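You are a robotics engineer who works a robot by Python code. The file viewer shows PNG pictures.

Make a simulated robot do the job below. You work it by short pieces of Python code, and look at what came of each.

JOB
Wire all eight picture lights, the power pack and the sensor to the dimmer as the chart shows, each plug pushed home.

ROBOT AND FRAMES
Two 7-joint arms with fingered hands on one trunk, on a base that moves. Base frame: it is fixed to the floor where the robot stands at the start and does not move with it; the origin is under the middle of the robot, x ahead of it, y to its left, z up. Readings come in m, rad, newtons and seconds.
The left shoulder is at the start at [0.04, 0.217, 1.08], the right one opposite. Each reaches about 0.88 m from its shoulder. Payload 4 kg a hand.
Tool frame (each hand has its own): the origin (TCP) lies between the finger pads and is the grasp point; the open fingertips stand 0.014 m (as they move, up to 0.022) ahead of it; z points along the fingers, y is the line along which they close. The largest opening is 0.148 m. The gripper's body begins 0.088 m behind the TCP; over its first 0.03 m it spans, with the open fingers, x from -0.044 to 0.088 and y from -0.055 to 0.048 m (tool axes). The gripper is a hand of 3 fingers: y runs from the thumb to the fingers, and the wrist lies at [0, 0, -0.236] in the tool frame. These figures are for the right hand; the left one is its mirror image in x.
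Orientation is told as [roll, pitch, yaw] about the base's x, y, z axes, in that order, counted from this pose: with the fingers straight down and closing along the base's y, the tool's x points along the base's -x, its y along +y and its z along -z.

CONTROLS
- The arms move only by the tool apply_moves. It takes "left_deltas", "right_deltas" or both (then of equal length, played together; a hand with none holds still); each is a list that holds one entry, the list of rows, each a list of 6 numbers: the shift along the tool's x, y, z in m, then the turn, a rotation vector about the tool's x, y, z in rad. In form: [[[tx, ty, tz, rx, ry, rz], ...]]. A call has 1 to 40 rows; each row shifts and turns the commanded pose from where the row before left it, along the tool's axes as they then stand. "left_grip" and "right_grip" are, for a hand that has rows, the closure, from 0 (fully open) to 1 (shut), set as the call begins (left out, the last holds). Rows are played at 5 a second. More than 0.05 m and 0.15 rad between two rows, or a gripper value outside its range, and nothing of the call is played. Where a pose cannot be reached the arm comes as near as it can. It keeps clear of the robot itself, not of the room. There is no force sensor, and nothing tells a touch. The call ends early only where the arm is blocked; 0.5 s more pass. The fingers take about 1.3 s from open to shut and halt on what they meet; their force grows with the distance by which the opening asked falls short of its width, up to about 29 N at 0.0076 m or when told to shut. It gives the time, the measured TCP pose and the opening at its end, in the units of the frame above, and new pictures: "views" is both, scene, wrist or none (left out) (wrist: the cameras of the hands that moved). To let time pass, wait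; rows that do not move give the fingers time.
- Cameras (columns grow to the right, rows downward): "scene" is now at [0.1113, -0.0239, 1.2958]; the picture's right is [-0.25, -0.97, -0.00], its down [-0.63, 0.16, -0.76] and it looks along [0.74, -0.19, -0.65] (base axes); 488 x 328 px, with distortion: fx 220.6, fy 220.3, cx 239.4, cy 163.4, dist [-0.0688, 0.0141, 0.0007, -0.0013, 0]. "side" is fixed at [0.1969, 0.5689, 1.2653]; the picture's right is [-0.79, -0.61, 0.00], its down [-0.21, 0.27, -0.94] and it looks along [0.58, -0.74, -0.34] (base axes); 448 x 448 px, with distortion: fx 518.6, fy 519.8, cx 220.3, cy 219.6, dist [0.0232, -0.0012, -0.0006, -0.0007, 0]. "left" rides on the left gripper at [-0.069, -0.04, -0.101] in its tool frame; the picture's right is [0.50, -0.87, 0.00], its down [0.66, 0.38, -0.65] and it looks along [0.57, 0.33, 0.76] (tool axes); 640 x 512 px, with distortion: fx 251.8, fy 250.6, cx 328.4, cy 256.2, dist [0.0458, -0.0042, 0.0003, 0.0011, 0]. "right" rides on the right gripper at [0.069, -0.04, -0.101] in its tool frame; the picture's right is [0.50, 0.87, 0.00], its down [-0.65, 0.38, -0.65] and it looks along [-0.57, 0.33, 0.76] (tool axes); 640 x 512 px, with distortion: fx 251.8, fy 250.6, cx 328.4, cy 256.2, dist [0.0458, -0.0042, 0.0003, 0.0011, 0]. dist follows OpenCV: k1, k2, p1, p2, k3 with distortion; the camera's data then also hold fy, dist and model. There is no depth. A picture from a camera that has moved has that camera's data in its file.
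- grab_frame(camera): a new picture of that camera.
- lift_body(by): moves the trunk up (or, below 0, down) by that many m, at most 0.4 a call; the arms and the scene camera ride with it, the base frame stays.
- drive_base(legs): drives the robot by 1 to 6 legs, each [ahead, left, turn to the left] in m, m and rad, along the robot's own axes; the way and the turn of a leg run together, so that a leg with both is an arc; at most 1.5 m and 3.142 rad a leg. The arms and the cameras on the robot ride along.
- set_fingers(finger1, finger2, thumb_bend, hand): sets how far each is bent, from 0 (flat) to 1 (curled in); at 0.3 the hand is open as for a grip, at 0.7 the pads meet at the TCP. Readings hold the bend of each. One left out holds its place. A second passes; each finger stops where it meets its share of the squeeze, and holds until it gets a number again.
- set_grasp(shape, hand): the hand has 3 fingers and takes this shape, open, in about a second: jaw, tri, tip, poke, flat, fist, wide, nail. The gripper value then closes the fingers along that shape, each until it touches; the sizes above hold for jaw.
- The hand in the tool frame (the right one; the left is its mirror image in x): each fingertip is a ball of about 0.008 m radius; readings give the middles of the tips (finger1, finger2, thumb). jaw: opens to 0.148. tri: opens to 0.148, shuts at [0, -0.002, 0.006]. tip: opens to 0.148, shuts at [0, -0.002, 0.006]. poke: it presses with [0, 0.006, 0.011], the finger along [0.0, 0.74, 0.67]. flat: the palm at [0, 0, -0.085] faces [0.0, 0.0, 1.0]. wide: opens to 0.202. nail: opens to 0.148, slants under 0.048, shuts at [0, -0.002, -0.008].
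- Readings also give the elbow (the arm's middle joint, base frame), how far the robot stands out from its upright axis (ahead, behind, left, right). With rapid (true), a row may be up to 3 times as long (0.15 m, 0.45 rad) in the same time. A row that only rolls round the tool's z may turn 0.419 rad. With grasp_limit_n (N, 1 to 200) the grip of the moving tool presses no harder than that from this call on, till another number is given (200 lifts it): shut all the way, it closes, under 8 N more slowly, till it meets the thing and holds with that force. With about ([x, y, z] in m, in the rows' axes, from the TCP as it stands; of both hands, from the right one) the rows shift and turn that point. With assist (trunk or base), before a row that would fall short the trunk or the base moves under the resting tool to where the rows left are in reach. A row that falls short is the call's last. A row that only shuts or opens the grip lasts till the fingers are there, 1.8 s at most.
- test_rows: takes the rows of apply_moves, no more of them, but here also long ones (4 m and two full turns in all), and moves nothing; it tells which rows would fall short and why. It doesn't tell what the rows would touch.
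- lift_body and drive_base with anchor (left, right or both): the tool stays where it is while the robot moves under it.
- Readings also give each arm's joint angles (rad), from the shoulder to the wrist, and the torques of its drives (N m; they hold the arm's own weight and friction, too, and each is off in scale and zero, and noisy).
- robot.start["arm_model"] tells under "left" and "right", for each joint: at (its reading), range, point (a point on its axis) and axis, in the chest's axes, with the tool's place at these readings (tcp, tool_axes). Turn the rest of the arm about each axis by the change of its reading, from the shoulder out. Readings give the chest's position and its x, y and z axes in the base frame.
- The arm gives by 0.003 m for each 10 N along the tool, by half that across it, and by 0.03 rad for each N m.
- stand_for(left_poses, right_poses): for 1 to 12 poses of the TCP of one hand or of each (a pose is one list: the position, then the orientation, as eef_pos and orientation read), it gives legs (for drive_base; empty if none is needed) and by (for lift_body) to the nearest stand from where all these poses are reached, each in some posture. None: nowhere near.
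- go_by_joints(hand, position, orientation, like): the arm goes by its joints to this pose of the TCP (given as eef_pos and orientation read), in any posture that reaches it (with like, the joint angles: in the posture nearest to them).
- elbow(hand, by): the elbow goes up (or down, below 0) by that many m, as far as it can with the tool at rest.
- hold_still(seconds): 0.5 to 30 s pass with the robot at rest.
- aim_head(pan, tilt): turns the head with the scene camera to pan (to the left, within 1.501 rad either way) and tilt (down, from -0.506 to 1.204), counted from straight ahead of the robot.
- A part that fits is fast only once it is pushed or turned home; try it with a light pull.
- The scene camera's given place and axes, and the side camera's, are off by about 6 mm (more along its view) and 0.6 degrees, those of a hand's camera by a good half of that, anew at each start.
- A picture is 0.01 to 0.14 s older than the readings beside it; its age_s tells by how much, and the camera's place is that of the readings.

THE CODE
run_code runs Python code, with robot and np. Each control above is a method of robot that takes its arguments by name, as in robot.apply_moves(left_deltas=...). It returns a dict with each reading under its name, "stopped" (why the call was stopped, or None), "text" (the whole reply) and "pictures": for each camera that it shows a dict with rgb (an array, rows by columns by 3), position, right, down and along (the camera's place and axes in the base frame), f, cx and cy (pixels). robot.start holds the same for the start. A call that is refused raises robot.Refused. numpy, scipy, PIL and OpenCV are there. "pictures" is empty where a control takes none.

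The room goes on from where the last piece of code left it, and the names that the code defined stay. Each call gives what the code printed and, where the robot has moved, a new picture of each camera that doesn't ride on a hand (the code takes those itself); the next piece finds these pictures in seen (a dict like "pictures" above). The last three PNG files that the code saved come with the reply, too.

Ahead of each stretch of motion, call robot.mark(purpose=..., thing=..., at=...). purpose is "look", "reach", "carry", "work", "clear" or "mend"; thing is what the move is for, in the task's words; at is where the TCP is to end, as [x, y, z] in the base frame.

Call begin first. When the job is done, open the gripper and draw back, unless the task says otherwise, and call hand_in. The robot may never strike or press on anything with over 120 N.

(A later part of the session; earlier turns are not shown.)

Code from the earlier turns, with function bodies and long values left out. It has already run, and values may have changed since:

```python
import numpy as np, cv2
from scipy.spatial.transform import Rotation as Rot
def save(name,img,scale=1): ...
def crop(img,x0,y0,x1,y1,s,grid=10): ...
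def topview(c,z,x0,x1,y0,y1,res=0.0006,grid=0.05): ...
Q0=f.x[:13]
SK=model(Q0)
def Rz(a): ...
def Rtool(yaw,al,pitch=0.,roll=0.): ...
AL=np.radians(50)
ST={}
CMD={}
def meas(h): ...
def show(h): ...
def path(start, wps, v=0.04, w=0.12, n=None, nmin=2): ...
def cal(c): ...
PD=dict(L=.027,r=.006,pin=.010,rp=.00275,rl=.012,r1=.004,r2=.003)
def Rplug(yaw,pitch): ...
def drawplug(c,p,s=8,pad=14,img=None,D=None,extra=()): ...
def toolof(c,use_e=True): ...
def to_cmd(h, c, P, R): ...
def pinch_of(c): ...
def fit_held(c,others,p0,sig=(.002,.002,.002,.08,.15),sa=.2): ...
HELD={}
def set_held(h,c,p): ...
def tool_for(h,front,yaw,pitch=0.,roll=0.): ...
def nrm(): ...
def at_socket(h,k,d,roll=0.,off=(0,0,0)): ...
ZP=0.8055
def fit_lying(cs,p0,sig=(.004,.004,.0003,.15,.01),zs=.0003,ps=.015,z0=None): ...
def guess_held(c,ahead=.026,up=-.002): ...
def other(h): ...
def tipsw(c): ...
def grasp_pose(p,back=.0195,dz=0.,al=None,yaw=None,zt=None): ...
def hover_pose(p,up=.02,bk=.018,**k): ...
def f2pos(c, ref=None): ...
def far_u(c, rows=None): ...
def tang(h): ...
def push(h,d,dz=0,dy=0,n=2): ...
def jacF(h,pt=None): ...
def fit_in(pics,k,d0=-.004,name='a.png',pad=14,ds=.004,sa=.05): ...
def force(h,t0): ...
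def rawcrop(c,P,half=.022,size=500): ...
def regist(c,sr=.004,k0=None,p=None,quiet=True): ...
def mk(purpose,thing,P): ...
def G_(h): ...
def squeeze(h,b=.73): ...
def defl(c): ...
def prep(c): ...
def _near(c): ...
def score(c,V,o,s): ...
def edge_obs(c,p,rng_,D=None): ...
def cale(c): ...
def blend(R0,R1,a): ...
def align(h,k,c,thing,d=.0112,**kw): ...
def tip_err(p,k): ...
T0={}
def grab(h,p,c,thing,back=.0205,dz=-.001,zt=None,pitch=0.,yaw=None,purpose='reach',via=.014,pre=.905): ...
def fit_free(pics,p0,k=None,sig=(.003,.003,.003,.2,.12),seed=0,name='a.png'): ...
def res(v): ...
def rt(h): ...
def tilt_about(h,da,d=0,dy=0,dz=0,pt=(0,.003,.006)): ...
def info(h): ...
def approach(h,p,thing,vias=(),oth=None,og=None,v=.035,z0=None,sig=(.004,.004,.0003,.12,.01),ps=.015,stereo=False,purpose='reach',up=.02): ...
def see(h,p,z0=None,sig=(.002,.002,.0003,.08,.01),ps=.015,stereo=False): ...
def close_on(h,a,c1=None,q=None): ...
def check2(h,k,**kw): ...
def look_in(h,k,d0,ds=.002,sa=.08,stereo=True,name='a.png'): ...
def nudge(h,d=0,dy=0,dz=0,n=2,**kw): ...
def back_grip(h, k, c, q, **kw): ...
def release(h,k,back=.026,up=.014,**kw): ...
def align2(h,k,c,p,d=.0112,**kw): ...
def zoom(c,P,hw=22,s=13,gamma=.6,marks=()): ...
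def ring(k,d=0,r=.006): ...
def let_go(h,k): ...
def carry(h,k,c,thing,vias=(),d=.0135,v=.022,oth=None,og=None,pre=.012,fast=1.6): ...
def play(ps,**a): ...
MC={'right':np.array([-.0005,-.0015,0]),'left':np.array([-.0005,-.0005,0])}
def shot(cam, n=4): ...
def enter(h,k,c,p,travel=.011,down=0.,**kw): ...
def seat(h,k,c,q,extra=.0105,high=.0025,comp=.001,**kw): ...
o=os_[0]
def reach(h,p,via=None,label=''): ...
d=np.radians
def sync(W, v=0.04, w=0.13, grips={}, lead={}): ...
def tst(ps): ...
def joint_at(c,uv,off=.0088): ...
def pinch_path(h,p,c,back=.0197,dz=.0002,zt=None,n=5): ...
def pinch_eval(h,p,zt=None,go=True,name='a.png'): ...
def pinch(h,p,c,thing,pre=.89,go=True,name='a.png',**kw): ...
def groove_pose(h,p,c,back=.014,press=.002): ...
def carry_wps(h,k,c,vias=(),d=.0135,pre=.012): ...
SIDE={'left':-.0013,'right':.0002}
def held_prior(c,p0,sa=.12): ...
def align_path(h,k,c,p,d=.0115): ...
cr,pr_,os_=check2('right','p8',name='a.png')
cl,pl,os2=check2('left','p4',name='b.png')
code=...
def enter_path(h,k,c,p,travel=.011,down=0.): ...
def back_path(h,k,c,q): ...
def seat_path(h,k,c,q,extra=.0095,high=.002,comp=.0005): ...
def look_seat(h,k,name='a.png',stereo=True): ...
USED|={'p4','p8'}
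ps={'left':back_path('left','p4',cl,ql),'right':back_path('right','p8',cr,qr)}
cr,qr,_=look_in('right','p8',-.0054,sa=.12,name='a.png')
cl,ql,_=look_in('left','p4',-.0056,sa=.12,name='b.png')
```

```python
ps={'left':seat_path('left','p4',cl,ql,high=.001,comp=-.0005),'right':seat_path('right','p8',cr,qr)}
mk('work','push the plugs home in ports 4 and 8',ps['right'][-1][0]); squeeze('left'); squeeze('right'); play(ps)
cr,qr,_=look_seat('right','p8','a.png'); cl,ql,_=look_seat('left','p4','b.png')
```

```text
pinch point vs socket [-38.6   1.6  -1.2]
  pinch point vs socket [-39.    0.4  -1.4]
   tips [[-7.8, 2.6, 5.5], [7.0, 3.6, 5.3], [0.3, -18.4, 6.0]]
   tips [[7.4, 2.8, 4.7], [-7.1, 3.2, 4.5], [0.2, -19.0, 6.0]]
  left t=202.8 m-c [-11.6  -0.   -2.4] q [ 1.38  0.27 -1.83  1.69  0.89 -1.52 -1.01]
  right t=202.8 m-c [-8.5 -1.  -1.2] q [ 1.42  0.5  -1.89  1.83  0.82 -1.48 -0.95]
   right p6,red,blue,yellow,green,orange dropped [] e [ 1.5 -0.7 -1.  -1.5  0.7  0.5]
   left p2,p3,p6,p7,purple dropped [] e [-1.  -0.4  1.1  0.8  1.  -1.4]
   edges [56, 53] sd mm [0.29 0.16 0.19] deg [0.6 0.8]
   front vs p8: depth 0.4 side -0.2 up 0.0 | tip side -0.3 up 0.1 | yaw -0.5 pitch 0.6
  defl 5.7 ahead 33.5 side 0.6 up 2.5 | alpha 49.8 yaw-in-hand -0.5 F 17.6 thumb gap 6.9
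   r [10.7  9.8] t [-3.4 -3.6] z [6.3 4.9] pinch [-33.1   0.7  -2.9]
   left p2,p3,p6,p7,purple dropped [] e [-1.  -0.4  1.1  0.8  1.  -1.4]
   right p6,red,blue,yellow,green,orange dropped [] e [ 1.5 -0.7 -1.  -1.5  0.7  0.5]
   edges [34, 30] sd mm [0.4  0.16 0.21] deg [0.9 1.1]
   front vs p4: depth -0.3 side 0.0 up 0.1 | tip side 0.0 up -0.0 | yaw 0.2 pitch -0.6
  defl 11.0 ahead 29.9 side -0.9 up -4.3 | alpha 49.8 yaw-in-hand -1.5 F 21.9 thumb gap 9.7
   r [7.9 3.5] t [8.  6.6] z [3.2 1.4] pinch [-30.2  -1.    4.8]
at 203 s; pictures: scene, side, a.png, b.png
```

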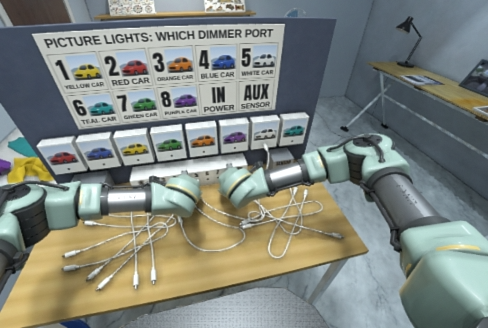

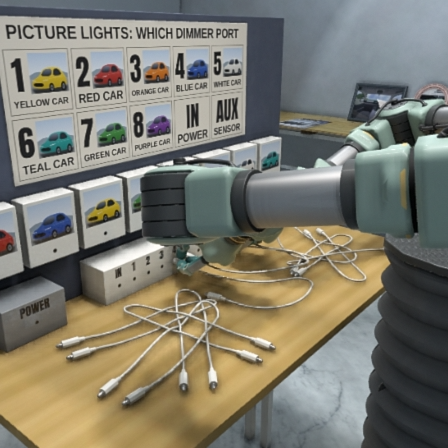

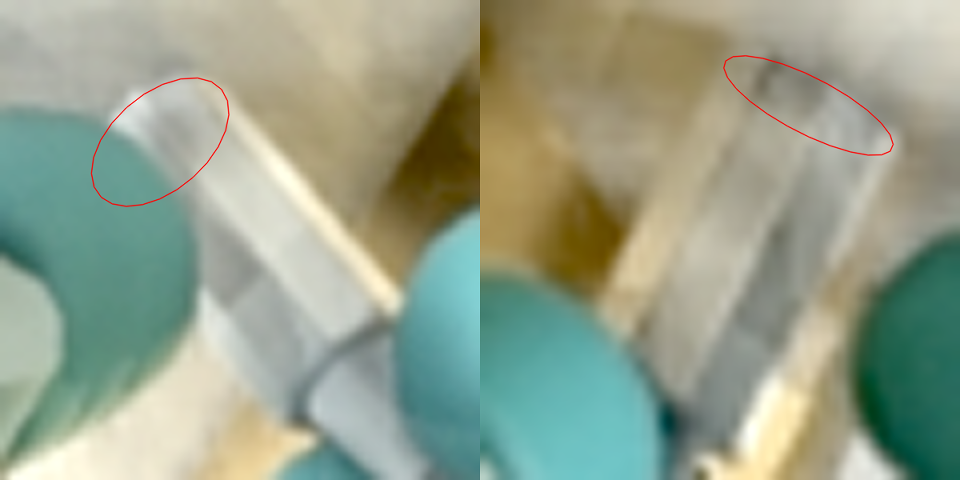

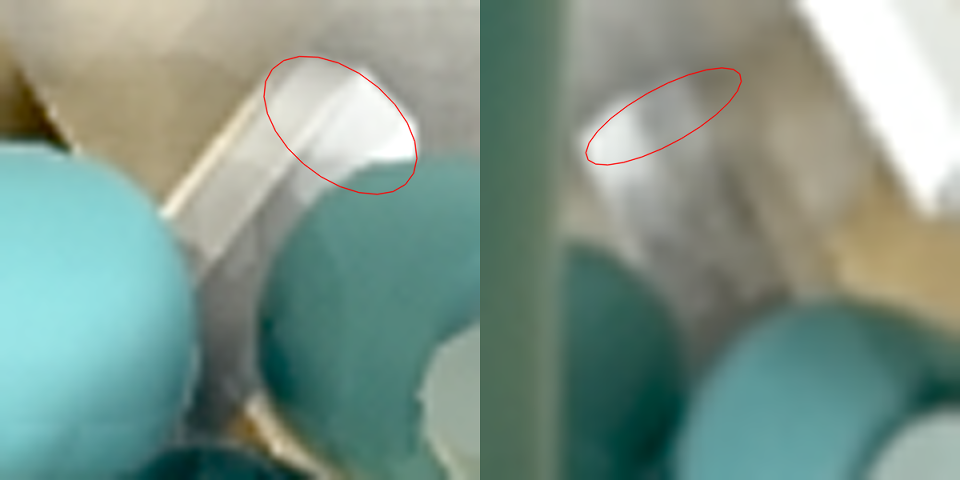

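```python
sc=shot('scene',8); sd=shot('side',6)
save('a.png',topview(cal(sc),ZP,.49,.9,-.62,.32,res=.00065))
save('c.png',crop(sd['rgb'],30,220,420,420,3,20))
for lab,p in dict(L2a=[.825,.182,ZP,d(70),0],L2b=[.783,.19,ZP,d(73),0],L1a=[.678,.215,ZP,d(100),0],L1b=[.64,.207,ZP,d(92),0],L3a=[.60,.137,ZP,d(132),0],L3b=[.57,.108,ZP,d(132),0]).items():
    reach('left',np.array(p),label=lab)
reach('right',np.array([.555,-.02,ZP,d(179),0]),label='L4'); reach('right',np.array([.555,-.02,ZP,d(-179),0]),label='L4'); reach('left',np.array([.555,.02,ZP,d(-179),0]),label='L4')
```

```text
L2a left 12 every row is in reach | q [ 1.43  0.37 -1.88  1.35  1.64 -2.22 -0.06] err 0.0000
L2b left 13 every row is in reach | q [ 1.49  0.41 -1.97  1.51  1.78 -2.28  0.15] err 0.0000
L1a left 16 every row is in reach | q [ 1.62  0.39 -2.22  1.55  2.24 -2.25  0.57] err 0.0000
L1b left 15 every row is in reach | q [ 1.66  0.42 -2.27  1.83  2.18 -2.23  0.7 ] err 0.0000
L3a left 20 every row is in reach | q [ 1.68  0.22 -2.39  1.37  2.73 -2.11  0.82] err 0.0000
L3b left 20 every row is in reach | q [ 1.7   0.19 -2.39  1.49  2.75 -2.03  0.9 ] err 0.0000
L4 right 25 right hand would fall short: row 5, 6, 7, 8, 9, 10, 11, 12, 13, 14, 15, 16, 17, 18, 19, 20, 21, 22, 23, 24, 25 (row 5: the arm would meet the other arm; short by 0.004 m and 0.035 rad; the last pose is in reach with the trunk moved by -0.25 m; with assist the robot looks for a place from which the rows are in reach) | q [ 2.2  -0.37 -2.54  0.79  2.83 -2.65  2.12] err 0.7425
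L4 right 25 right hand would fall short: row 5, 6, 7, 8, 9, 10, 11, 12, 13, 14, 15, 16, 17, 18, 19, 20, 21, 22, 23, 24, 25 (row 5: the arm would meet the other arm; short by 0.004 m and 0.035 rad; no clear posture reaches the last pose from here; it does with the base 0.1 m ahead and 0.0 to the left and the trunk moved by -0.3; with assist  | q [ 2.22 -0.37 -2.54  0.79  2.83 -2.66  2.1 ] err 0.7490
L4 left 25 left hand would fall short: row 24, 25 (row 24: joint 7 at its end (1 is at the shoulder); short by 0.009 m and 0.07 rad; another posture of the arm reaches the last pose; with assist the robot looks for a place from which the rows are in reach) | q [ 1.51  0.4  -2.03  1.26 -1.57  2.12 -2.97] err 0.0432
at 203 s; pictures: scene, side, a.png, c.png
```

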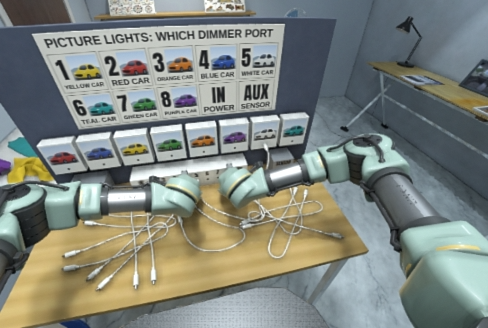

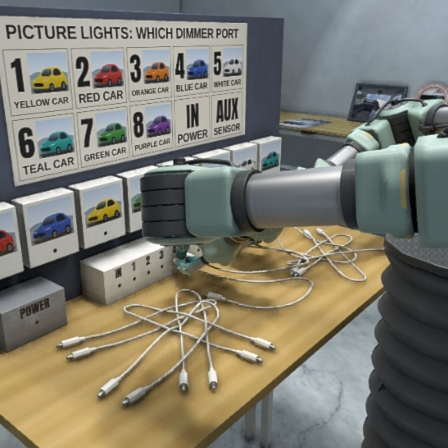

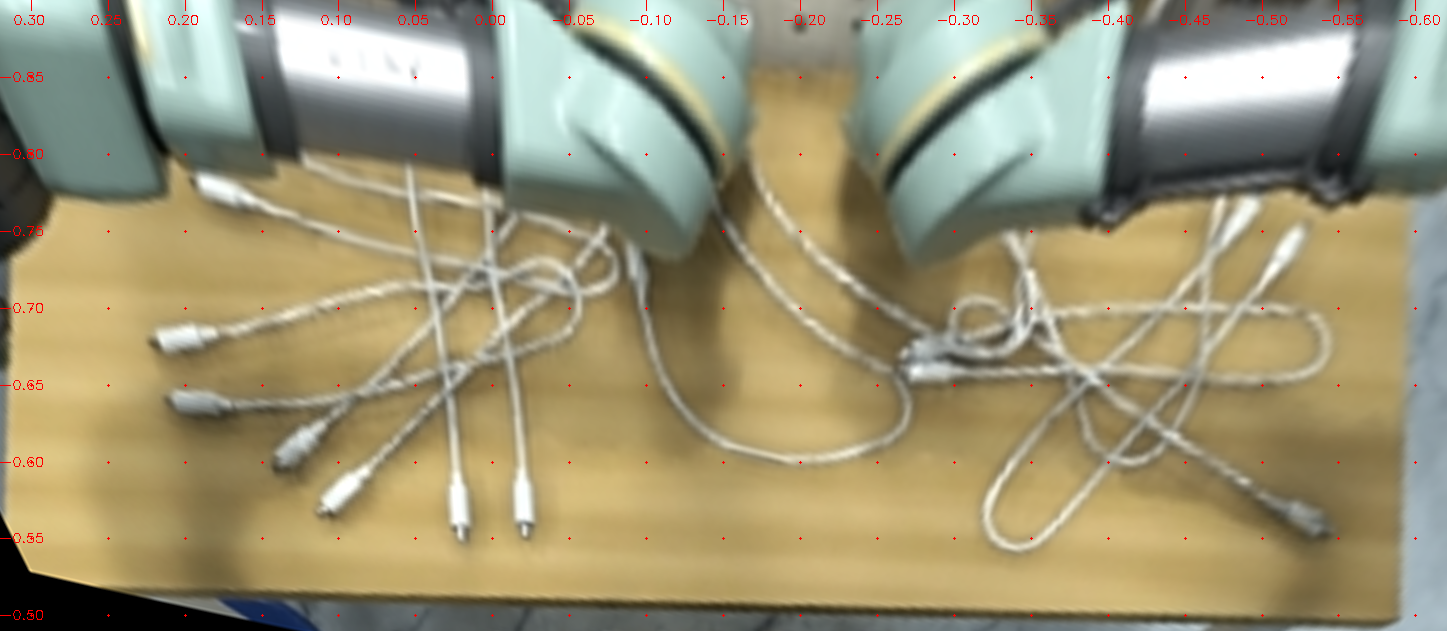

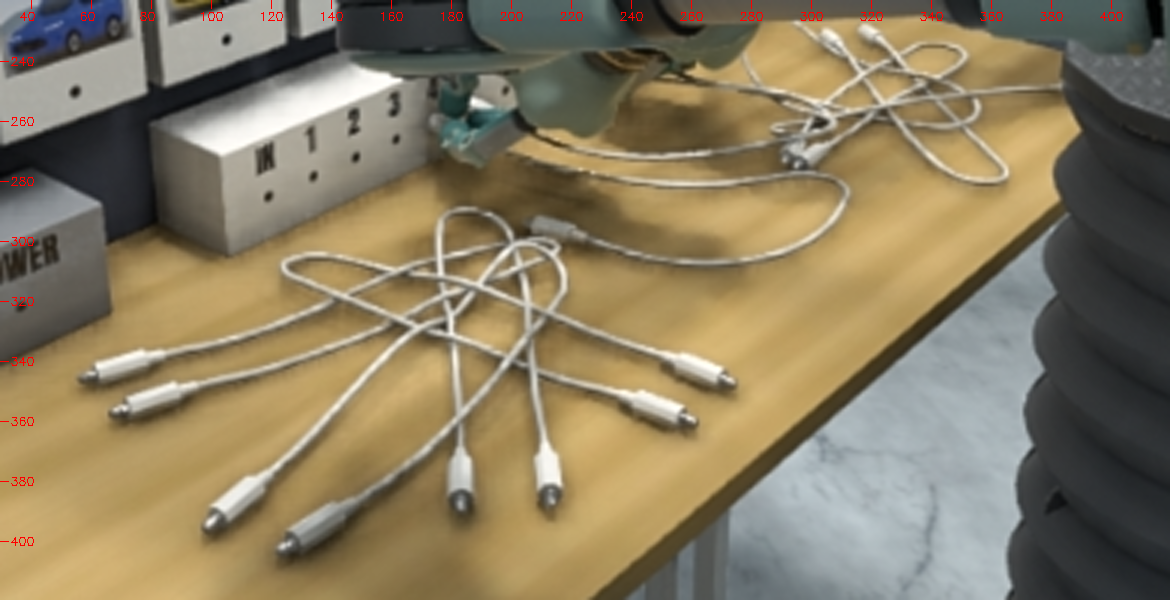

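```python
pL,cs=fit_lying([sd,sc],[.825,.182,ZP,d(70),0],sig=(.003,.003,.0003,.08,.01))
pR,cs2=fit_lying([sc],[.752,-.527,ZP,d(-38),0],sig=(.003,.003,.0003,.08,.01))
save('c.png',np.hstack([drawplug(cs[0],pL,pad=12),drawplug(cs2[0],pR,pad=12)]),.6)
def ease(h,k):
    Pc,Rc=CMD[h]; mc=(meas(h)[0]-Pc)@nrm(); A=Pc+(mc-.003)*nrm()
    return [((Pc+A*2)/3,Rc),(A,Rc)],(A-.017*nrm()+[0,0,.015],Rc)
def leave(jobs,v=.035,w=.13,lead={}):
    # jobs: hand -> (socket, later waypoints); ease off, open, and go on in one stretch
    out={}; keep=dict(CMD); W={}
    for h,(k,wps) in jobs.items():
        if k: out[h],up=ease(h,k); CMD[h]=out[h][-1]; W[h]=[up]+wps
        else: out[h]=[CMD[h]]*2; W[h]=wps
    ps=sync(W,v,w,lead=lead); CMD.update(keep)
    return {h:out[h]+ps[h] for h in ps}
def to_hover(h,p,vias,**k):
    B=hover_pose(p,**k); Rc=CMD[h][1]; return [(np.array(P,float),blend(Rc,B[1],a) if np.isscalar(a) else a) for P,a in vias]+[B]
ps=leave({'left':('p4',to_hover('left',pL,[([.785,-.08,.875],.15),([.795,.07,.875],.75)])),
          'right':('p8',to_hover('right',pR,[([.755,-.285,.885],.1),([.715,-.385,.895],.55)]))})
tst(ps)
```

```text
edges [69, 2] sd mm [0.61 0.52 0.36] deg [2.  0.9]
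front [0.8175 0.1783 0.8055] yaw 70.5 pitch 0.0
   edges [24] sd mm [1.86 1.55 0.36] deg [3.9 0.9]
front [ 0.7429 -0.5193  0.8055] yaw -34.1 pitch -0.0
15 rows: every row is in reach
left fingertips at the last pose, as now bent (base frame): [[0.796, 0.151, 0.836], [0.811, 0.144, 0.837], [0.81, 0.159, 0.846]]
right fingertips at the last pose, as now bent (base frame): [[0.708, -0.507, 0.824], [0.715, -0.494, 0.825], [0.727, -0.511, 0.845]]
at 203 s; pictures: scene, side, c.png
```

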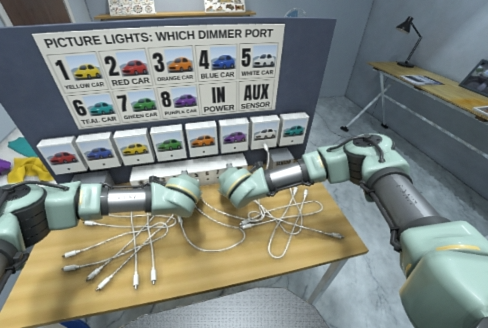

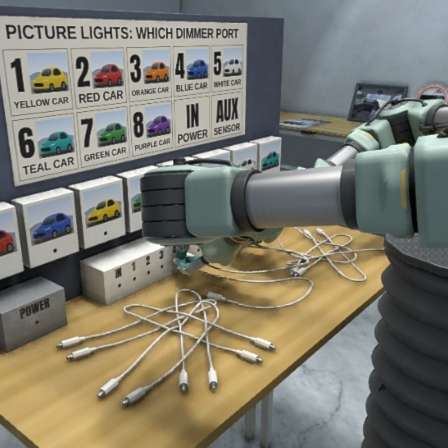

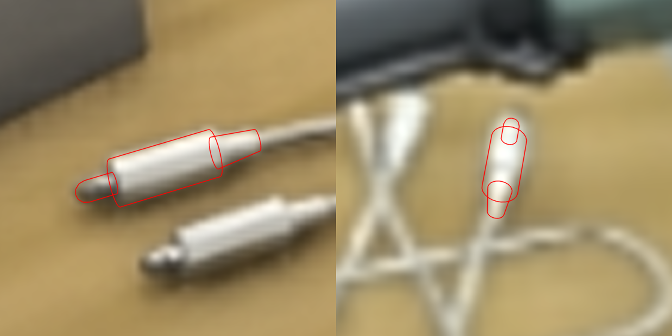

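```python
mk('reach','plugs for the power pack and port 6',ps['left'][-1][0]); play(ps,left_grip=.8,right_grip=.8)
def see(h,p,z0=None,sig=(.003,.003,.0003,.08,.01),ps=.015,stereo=False,name='a.png'):
    c=regist(shot(h,4)); os_=[regist(shot(other(h),4))] if stereo else []
    q,cs=fit_lying([c]+os_,p,sig=sig,z0=z0,ps=ps,zs=.0003 if z0 is None else .002)
    save(name,np.hstack([drawplug(x,q,pad=22) for x in cs]+[cv2.resize(c['rgb'],(700,560))])); return c,q
cl,ql=see('left',pL,name='a.png'); cr,qr=see('right',pR,name='b.png')
```

```text
left t=206.7 m-c [0.8 1.8 1.6] q [ 1.42  0.39 -1.85  1.41  1.67 -2.3   0.01]
  right t=206.7 m-c [ 0.1 -2.5 -3.8] q [ 1.39  0.95 -1.96  2.18  0.98 -1.95 -0.43]
   left  dropped [] e [0. 0. 0. 0. 0. 0.]
   edges [117] sd mm [0.26 0.21 0.31] deg [0.4 0.7]
front [0.8169 0.1768 0.8057] yaw 69.4 pitch 0.2
   right purple,teal dropped [] e [-0.7  0.3  0.1 -1.1 -1.2  1. ]
   edges [135] sd mm [0.31 0.09 0.3 ] deg [0.5 0.7]
front [ 0.7477 -0.5233  0.8051] yaw -38.2 pitch -0.9
at 207 s; pictures: scene, side, a.png, b.png
```

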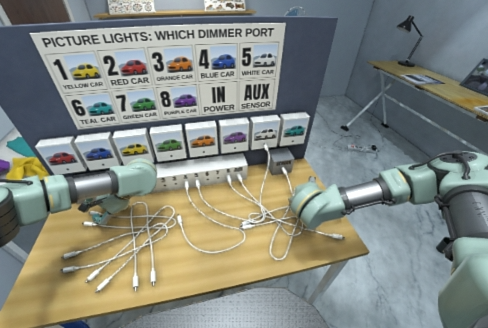

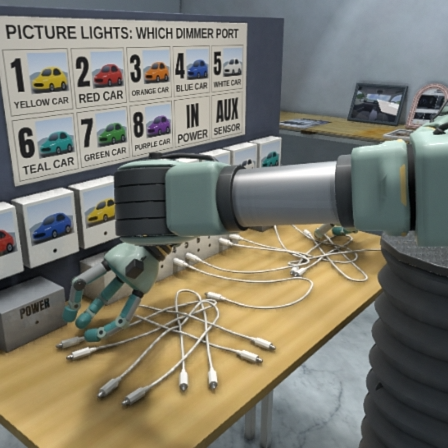

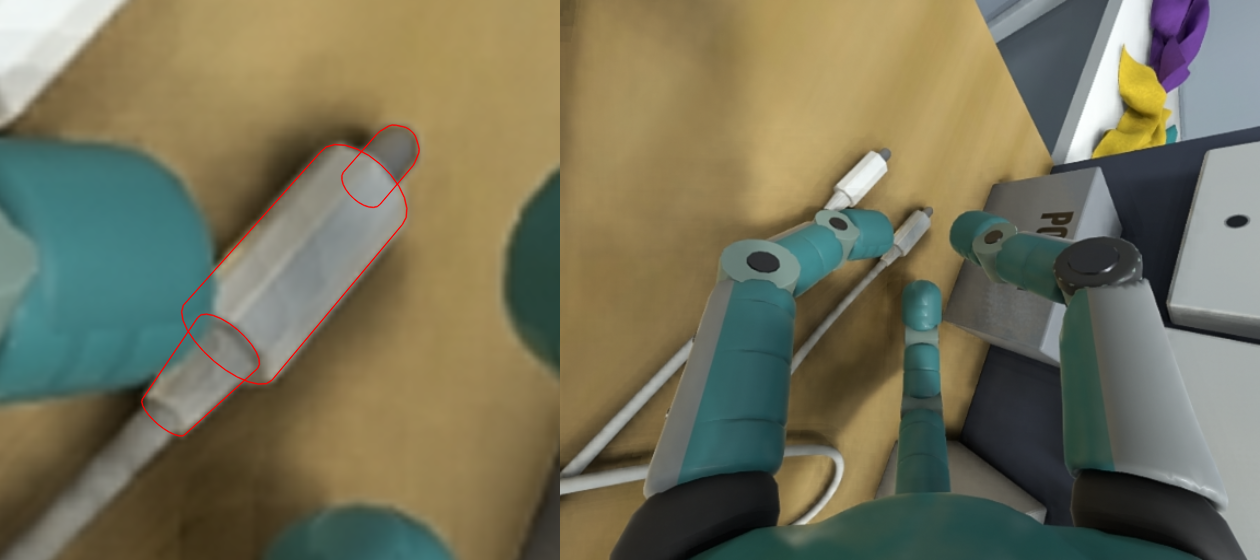

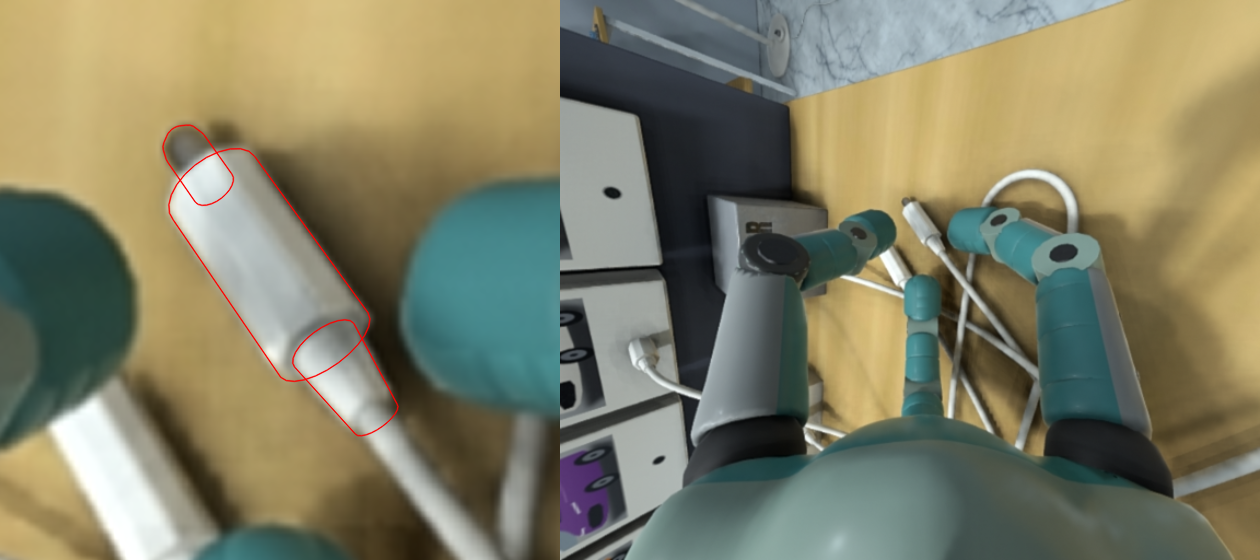

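```python
def mcs(h,c): return toolof(c,False)[0]-CMD[h][0]
def pinch_path(h,p,c,back=.019,dz=.0012,zt=None,n=5,side=0.):
    P,R=grasp_pose(p,back,dz,zt=zt); Pc,Rc=to_cmd(h,c,P,R); mc=mcs(h,c); print('  settled m-c',np.round(mc*1e3,1))
    Pc=Pc+np.r_[.5*(mc[:2]-MC[h][:2]),mc[2]-.0003]
    return path(CMD[h],[(Pc+[0,0,.010]-.002*Rz(p[3])[:,0]+side*Rz(p[3])[:,1],Rc),(Pc,Rc)],n=n)
def pinch_eval(h,p,zt=None,go=True,name='a.png',zmax=.0031):
    c1=regist(shot(h,3)); q,cs1=fit_lying([c1],p,sig=(.0015,.0015,.0003,.06,.01),z0=zt); print('  settled m-c',np.round(mcs(h,c1)*1e3,1))
    Pt,Rt=toolof(c1); G=Pt+Rt@[SIDE[h],.0074,.006]; X=Rz(q[3])[:,0]; a=(q[:3]-G)@X; sd=(q[:3]-G)@Rz(q[3])[:,1]; zz=G[2]-q[2]; dfl=defl(c1)
    print('  %s before squeeze: behind %.1f side %.1f tips above axis %.1f defl %.1f yaw err %.1f'%(h,a*1e3,sd*1e3,zz*1e3,dfl,np.degrees(np.arcsin(Rt[:,0]@X))))
    if not(go and .0172<a<.0215 and abs(sd)<.0025 and -.0005<zz<zmax):
        save(name,drawplug(cs1[0],q,pad=14),.75); print('  NOT squeezed'); return c1,q
    return close_on(h,a,cs1[0],q,name)
def close_on(h,a,c1=None,q=None,name='a.png'):
    squeeze(h); c2=regist(shot(h,4))
    q2,cs2=fit_held(c2,[],guess_held(c2,a,-.003),sig=(.0015,.0015,.0015,.04,.04),sa=.04); print('  after squeeze: defl',defl(c2)); set_held(h,c2,q2)
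    save(name,np.hstack(([drawplug(c1,q,pad=14)] if c1 else [])+[drawplug(cs2[0],q2,pad=14)]),.6); return c2,q2
def defl(c): return round(float((330.-np.mean(far_u(c))) if c['cam']=='right' else np.mean(far_u(c))-330.8),1)
qr[4]=0
ps={'left':pinch_path('left',ql,cl),'right':pinch_path('right',qr,cr,side=-.002)}
mk('reach','plugs for the power pack and port 6',ps['left'][-1][0]); play(ps,left_grip=.89,right_grip=.89,grasp_limit_n=200)
cl,ql=pinch_eval('left',ql,name='a.png'); cr,qr=pinch_eval('right',qr,name='b.png')
```

```text
settled m-c [0. 1. 0.]
  settled m-c [-0.6 -2.4 -4.1]
  left t=208.3 m-c [-0.5  2.1  3.1] q [ 1.37  0.41 -1.83  1.37  1.56 -2.22 -0.07]
  right t=208.3 m-c [ 0.4 -0.1  1.1] q [ 1.37  0.9  -1.95  2.05  1.   -1.9  -0.44]
   left  dropped [] e [0. 0. 0. 0. 0. 0.]
   edges [118] sd mm [0.25 0.16 0.28] deg [0.4 0.6]
front [0.818  0.1781 0.8058] yaw 69.4 pitch 0.3
  settled m-c [1.8 1.8 1.3]
  left before squeeze: behind 19.4 side -0.5 tips above axis 2.0 defl -0.2 yaw err 0.4
   tips [[-10.9, 3.3, 6.6], [12.0, 3.6, 6.3], [-0.2, -15.9, 6.5]]
   left  dropped [] e [0. 0. 0. 0. 0. 0.]
   edges [97] sd mm [0.35 0.21 0.41] deg [0.6 0.8]
front [0.8167 0.1805 0.8055] yaw 70.9 pitch 0.2 | ahead 19.3 side -1.4 up -2.4 | alpha 49.7 yaw-in-hand -1.0
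  after squeeze: defl 3.1
   right purple dropped [] e [ 0.9 -0.   0.8  0.8  2.2 -0.8]
   edges [112] sd mm [0.27 0.08 0.28] deg [0.4 0.6]
front [ 0.7467 -0.5235  0.8051] yaw -38.8 pitch -1.2
  settled m-c [ 0.5 -1.7  3.2]
  right before squeeze: behind 18.0 side -0.3 tips above axis 2.5 defl -0.4 yaw err 0.7
   tips [[10.7, 3.5, 5.3], [-12.5, 2.6, 5.3], [0.1, -16.3, 6.2]]
   right purple dropped [] e [-0.2 -0.  -0.2 -0.2 -0.5  0.2]
   edges [87] sd mm [0.45 0.09 0.48] deg [0.6 1. ]
front [ 0.7506 -0.5242  0.8048] yaw -39.2 pitch -1.2 | ahead 19.9 side 0.5 up -2.5 | alpha 50.9 yaw-in-hand 1.0
  after squeeze: defl 4.8
at 212 s; pictures: scene, side, a.png, b.png
```

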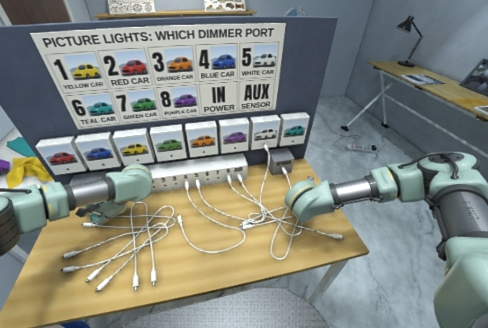

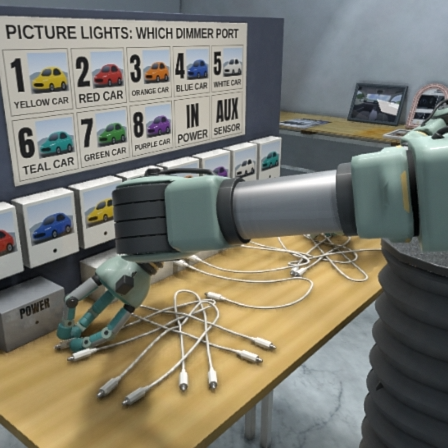

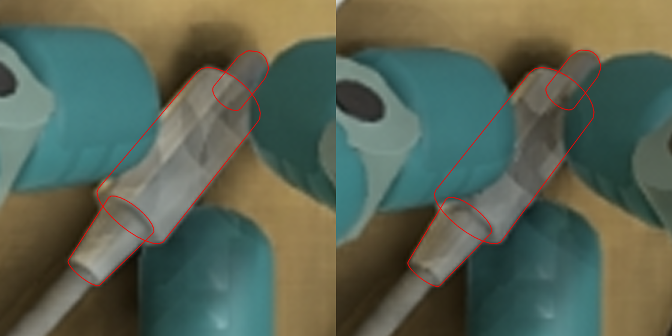

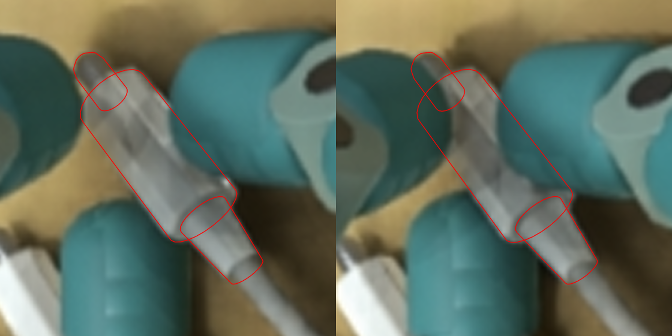

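```python
Pl,Rl=CMD['left']; Pc,Rc=CMD['right']
WL=carry_wps('left','POWER',cl,vias=[(Pl+[-.003,0,.02],.05),([.805,.178,.848],.7)],pre=.01)
WR=carry_wps('right','p6',cr,vias=[(Pc+[-.004,.002,.03],.03),([.705,-.45,.895],.45),([.72,-.33,.905],.9),([.765,-.21,.872],1.)])
ps=sync({'left':WL,'right':WR},v=.028,w=.12)
if tst(ps):
    mk('carry','plugs to the power pack and port 6',WR[-1][0]); play(ps)
    cr,pr_,_=check2('right','p6',name='a.png',stereo=False); cl,pl,_=check2('left','POWER',name='b.png',stereo=False)
    save('c.png',np.hstack([cl['rgb'],cr['rgb']]))
```

```text
18 rows: every row is in reach
left fingertips at the last pose, as now bent (base frame): [[0.837, 0.196, 0.833], [0.835, 0.173, 0.832], [0.848, 0.184, 0.848]]
right fingertips at the last pose, as now bent (base frame): [[0.827, -0.21, 0.831], [0.827, -0.187, 0.831], [0.839, -0.199, 0.845]]
  left t=217.5 m-c [-1.   0.2 -0.4] q [ 1.45  0.99 -1.92  1.8   0.64 -0.86 -1.5 ]
  right t=217.5 m-c [ 1.9 -2.9 -0.4] q [ 1.4   0.34 -1.88  1.77  0.86 -1.57 -0.89]
   right p3,p6,p7,red,blue,yellow,green,orange dropped [] e [ 0.6 -0.7 -0.4 -1.  -0.8  0.7]
 expected   front vs p6: depth -12.4 side 0.3 up -1.5 | tip side 0.3 up -1.4 | yaw 0.3 pitch 0.4
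   edges [85] sd mm [0.46 0.47 0.75] deg [1.2 2.2]
   ahead 18.3 side 1.0 up -1.7 | alpha 49.7 yaw-in-hand -5.3
 seen       front vs p6: depth -13.8 side 1.3 up -2.3 | tip side 2.4 up -2.0 | yaw 6.5 pitch 1.6
  defl 0.6
   edges [84] sd mm [0.38 0.38 0.63] deg [0.8 1.6]
front [ 0.8466 -0.1962  0.826 ] yaw 4.9 pitch 2.0 | ahead 18.8 side 0.4 up -2.8 | alpha 49.3 yaw-in-hand -5.1
 own only   front vs p6: depth -13.3 side 2.0 up -3.2 | tip side 3.0 up -2.9 | yaw 6.4 pitch 2.0
   left blue,yellow,green,POWER dropped [] e [ 1.3 -0.   0.5  0.1 -1.  -2.5]
 expected   front vs POWER: depth -13.9 side -1.9 up -1.4 | tip side -2.0 up -1.4 | yaw -0.3 pitch -0.3
   edges [36] sd mm [0.6  1.09 1.51] deg [2. 3.]
   ahead 22.0 side -3.1 up -0.8 | alpha 49.5 yaw-in-hand -0.8
 seen       front vs POWER: depth -11.4 side -0.9 up -1.2 | tip side -0.9 up -1.2 | yaw -0.5 pitch -0.2
  defl -0.7
   edges [45] sd mm [0.48 0.5  0.58] deg [0.9 1.1]
front [0.8602 0.1829 0.8261] yaw -2.0 pitch 0.7 | ahead 24.0 side -1.4 up -3.1 | alpha 48.6 yaw-in-hand -0.8
 own only   front vs POWER: depth -9.3 side -2.6 up -3.1 | tip side -2.6 up -3.0 | yaw -0.5 pitch 0.7
at 218 s; pictures: scene, side, a.png, b.png, c.png
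```

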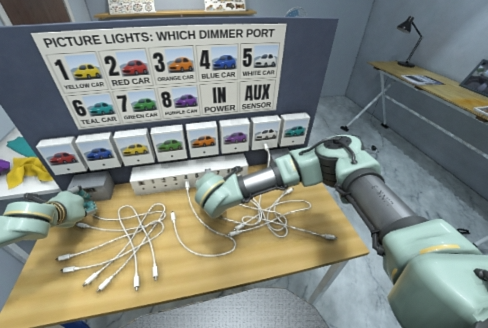

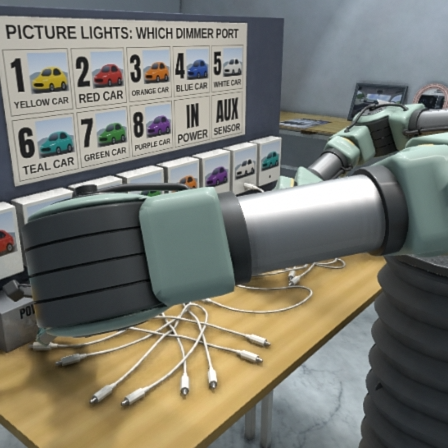

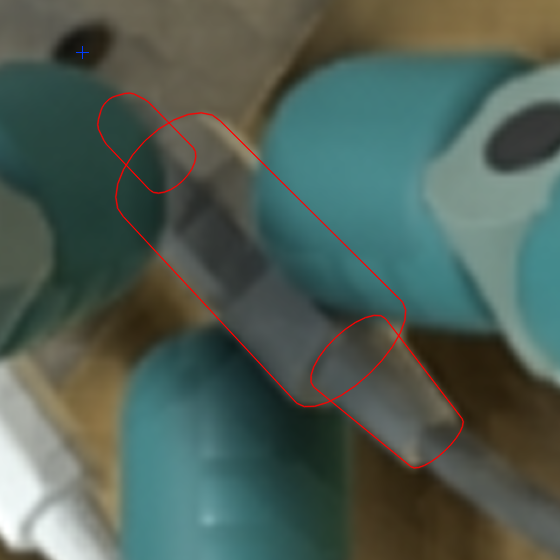

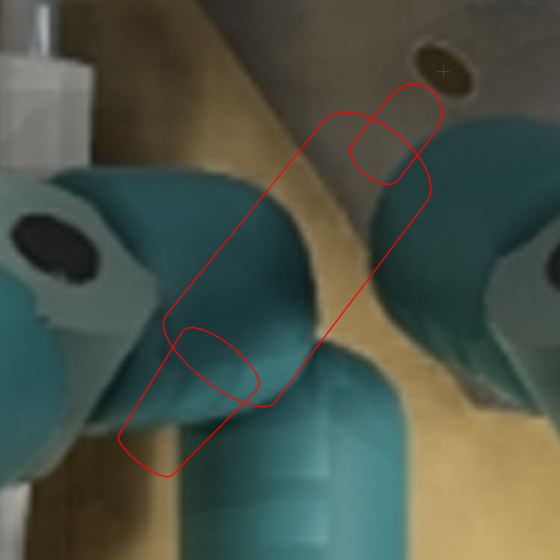

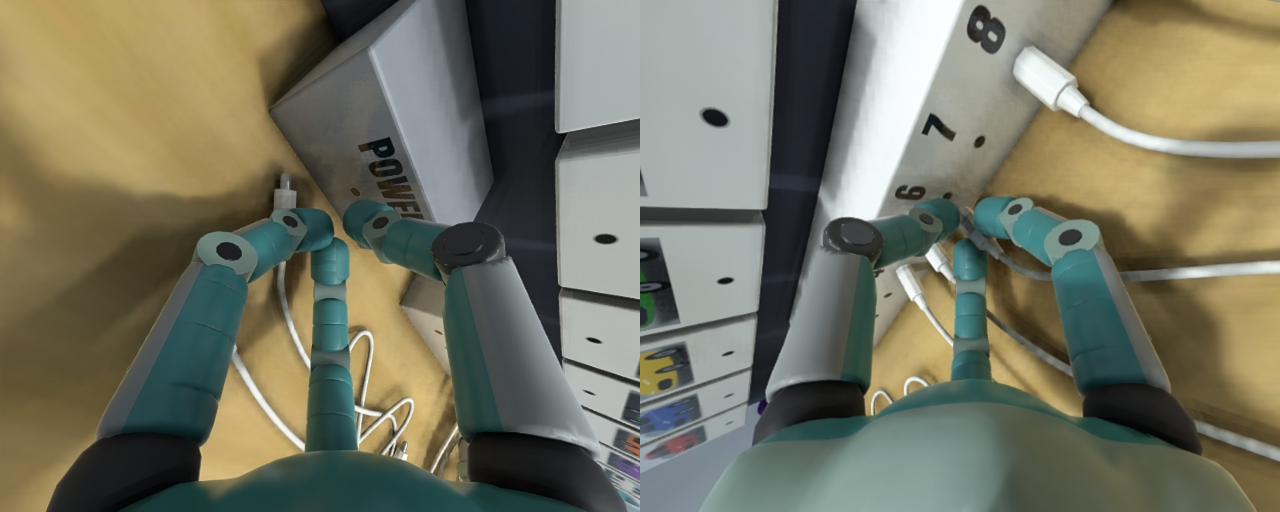

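```python
show('left'); show('right'); print(rt('right'))
sc=shot('scene',8)
save('a.png',topview(cal(sc),ZP,.49,.9,-.62,.32,res=.00065))
save('b.png',np.hstack([crop(cr['rgb'],270,170,430,330,4,20),crop(cl['rgb'],230,150,390,310,4,20)]))
```

```text
left t=217.5 pos [0.8327 0.1843 0.8385] m-c mm [-1.   0.2 -0.4] rot [ 0.006 -0.001  0.002] gap 0.0077 q [ 1.45  0.99 -1.92  1.8   0.64 -0.86 -1.5 ] elb [0.46 0.36 1.11]
   tips [[-10.3, 4.2, 7.4], [12.5, 5.1, 7.1], [-0.2, -15.9, 6.5]] bend [0.68, 0.67, 0.66]
right t=217.5 pos [ 0.8266 -0.1994  0.8368] m-c mm [ 1.9 -2.9 -0.4] rot [ 0.001 -0.008  0.006] gap 0.0077 q [ 1.4   0.34 -1.88  1.77  0.86 -1.57 -0.89] elb [ 0.59 -0.46  1.08]
   tips [[11.5, 3.6, 6.0], [-12.5, 5.4, 7.5], [0.1, -16.3, 6.2]] bend [0.68, 0.67, 0.66]
r [11.8 13.5] t [2.6 1.6] z [6.  7.5]
at 218 s; pictures: a.png, b.png
```

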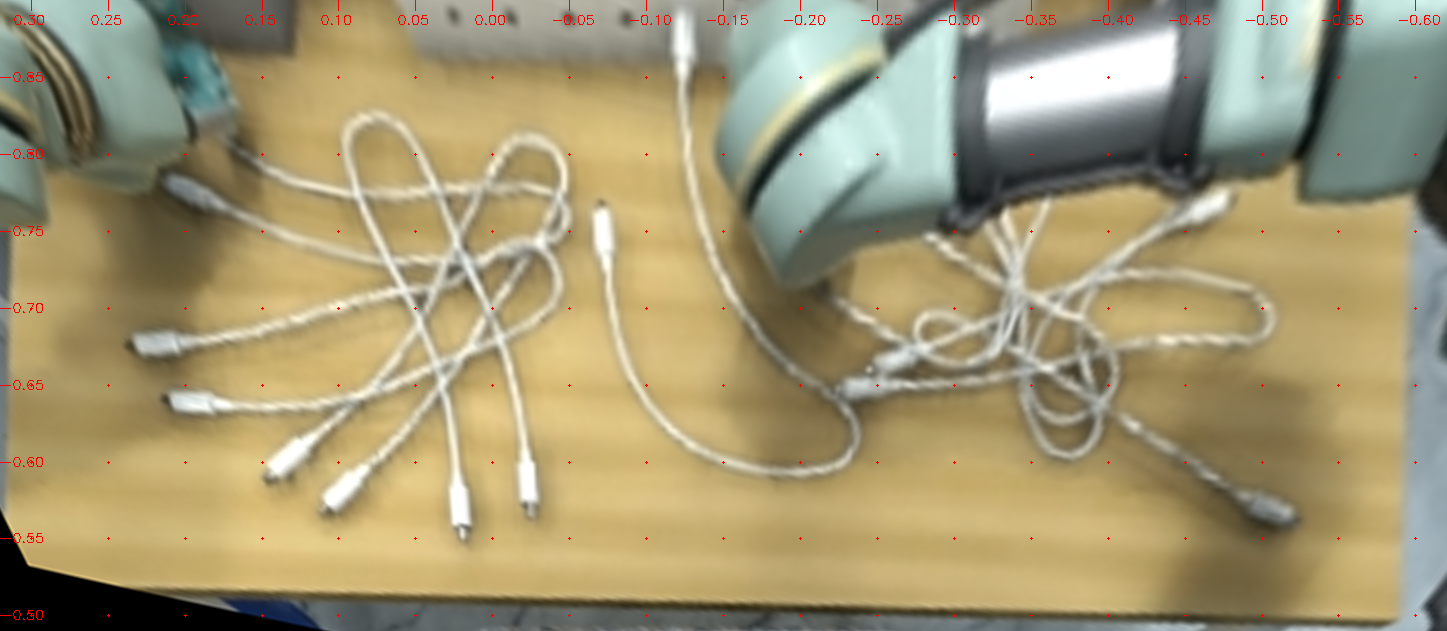

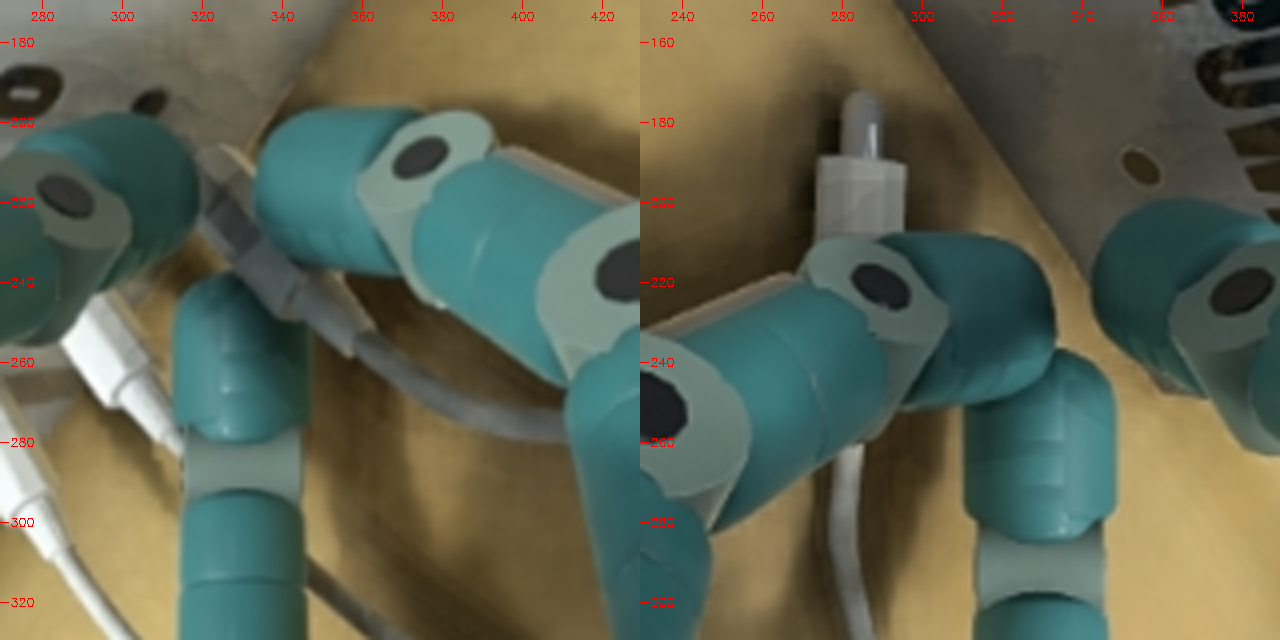

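```python
set_held('right',cr,pr_)
def plug_wp(h,c,G,yaw):
    # command that puts the pinch at G with the plug level and heading yaw
    t,x=HELD[h]; F=np.array(G)+.02*Rz(yaw)[:,0]; return to_cmd(h,c,*tool_for(h,F,yaw))
pL=np.array([.786,.216,ZP,d(60),0])
W1=[plug_wp('right',cr,[.808,-.195,.846],d(35)),plug_wp('right',cr,[.820,-.140,.85],d(55))]
t,x=HELD['right']; HELD['right']=(t,Rot.from_rotvec(np.radians(4)*(Rtool(0,AL).T@[0,0,-1])).as_matrix()@x)
W2=[plug_wp('right',cr,[.803,-.185,.846],d(20))]+carry_wps('right','p6',cr,pre=.01)
Pl,Rl=CMD['left']; WL=to_hover('left',pL,[(Pl+[-.025,0,.012],.2)])
a=path(CMD['right'],W1,.022,.13); b=path(a[-1],W2,.022,.13); psl=path(CMD['left'],WL,.03,.11)
ps={'right':a+b,'left':psl+[psl[-1]]*(len(a+b)-len(psl))}
if tst(ps):
    mk('mend','draw slack into the taut port 6 cable; reach for the plug for IN',b[-1][0]); play(ps,left_grip=.8)
    cr,pr_,_=check2('right','p6',name='a.png',stereo=False,sp=.002,sa=.1); cl,ql=see('left',pL,sig=(.004,.004,.0003,.1,.01),name='b.png')
```

```text
18 rows: every row is in reach
left fingertips at the last pose, as now bent (base frame): [[0.762, 0.188, 0.829], [0.773, 0.181, 0.828], [0.774, 0.197, 0.844]]
right fingertips at the last pose, as now bent (base frame): [[0.827, -0.209, 0.831], [0.828, -0.186, 0.829], [0.841, -0.199, 0.847]]
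  right t=222.8 m-c [ 0.7 -3.2 -1.9] q [ 1.41  0.32 -1.87  1.75  0.92 -1.61 -0.87]
  left t=222.8 m-c [-1.7  0.2 -0.4] q [ 1.38  0.61 -1.83  1.75  1.52 -2.31 -0.02]
   right p3,p7,red,blue,yellow,green,orange dropped ['p6'] e [-0.2  0.3  0.3  0.2  0.3  0.7]
 expected   front vs p6: depth -13.3 side 0.8 up -2.5 | tip side 0.8 up -2.5 | yaw -0.1 pitch -0.1
   edges [83] sd mm [0.57 0.5  0.77] deg [0.9 1.7]
   ahead 18.8 side 1.3 up -1.8 | alpha 53.1 yaw-in-hand -6.6
 seen       front vs p6: depth -13.7 side 1.0 up -4.2 | tip side 1.9 up -4.8 | yaw 5.3 pitch -3.4
  defl 0.4
   edges [83] sd mm [0.39 0.34 0.57] deg [0.7 1.2]
front [ 0.8468 -0.1966  0.8241] yaw 3.4 pitch -2.4 | ahead 19.5 side 0.6 up -3.0 | alpha 52.1 yaw-in-hand -6.2
 own only   front vs p6: depth -13.1 side 1.6 up -5.1 | tip side 2.4 up -5.5 | yaw 4.8 pitch -2.4
   left red,POWER dropped [] e [ 0.4 -1.3  0.3  0.5  0.1 -2.2]
   edges [133] sd mm [0.25 0.12 0.29] deg [0.4 0.7]
front [0.7791 0.2057 0.8057] yaw 66.8 pitch 0.2
at 223 s; pictures: scene, side, a.png, b.png
```

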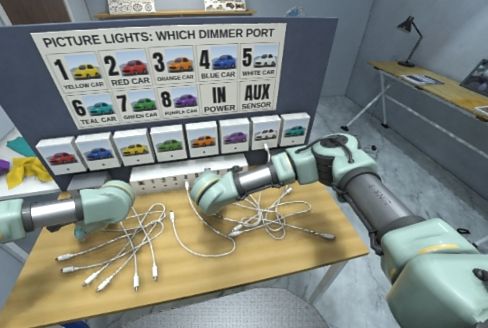

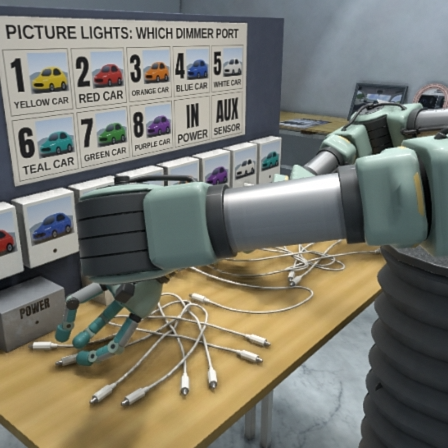

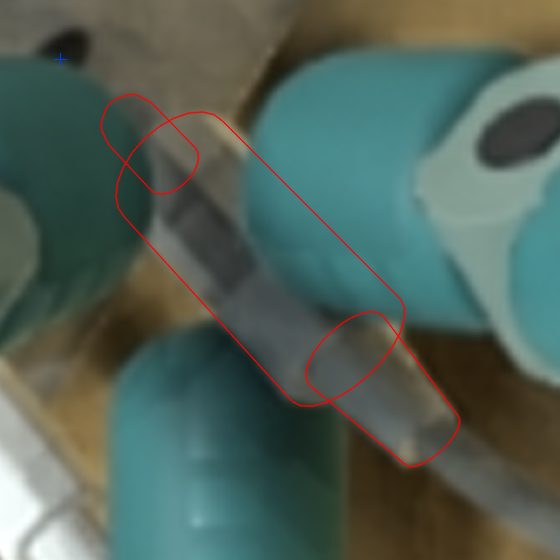

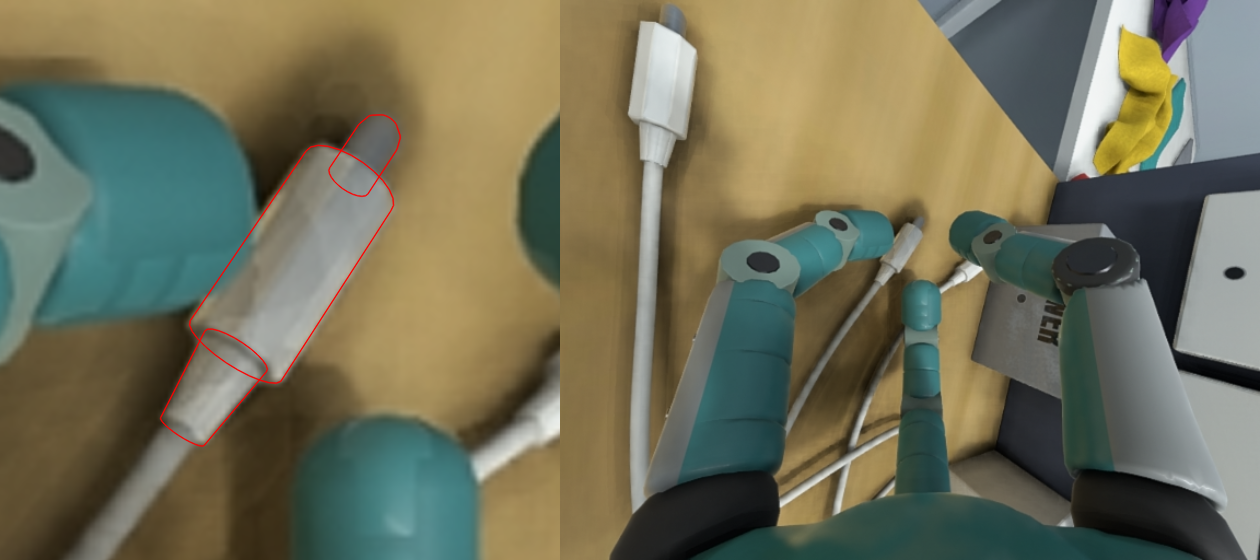

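```python
def pinch(h,p,c,thing,pre=.89,go=True,name='a.png',**kw):
    ps=pinch_path(h,p,c,**kw); mk('reach',thing,ps[-1][0]); play({h:ps},**{h+'_grip':pre},grasp_limit_n=200); return pinch_eval(h,p,kw.get('zt'),go,name)
cl,ql=pinch('left',ql,cl,'plug for IN',back=.0195,dz=.0008)
```

```text
settled m-c [ 0.1 -0.5 -1.9]
  left t=224.4 m-c [ 1.3 -1.2  1.4] q [ 1.36  0.56 -1.83  1.63  1.56 -2.31  0.04]
   left  dropped [] e [0. 0. 0. 0. 0. 0.]
   edges [106] sd mm [0.26 0.15 0.27] deg [0.4 0.6]
front [0.7792 0.2047 0.8057] yaw 66.7 pitch 0.0
  settled m-c [ 1.2 -1.8 -0.5]
  left before squeeze: behind 21.5 side 0.5 tips above axis -0.1 defl 1.1 yaw err -0.0
  NOT squeezed
at 225 s; pictures: scene, side, a.png
```

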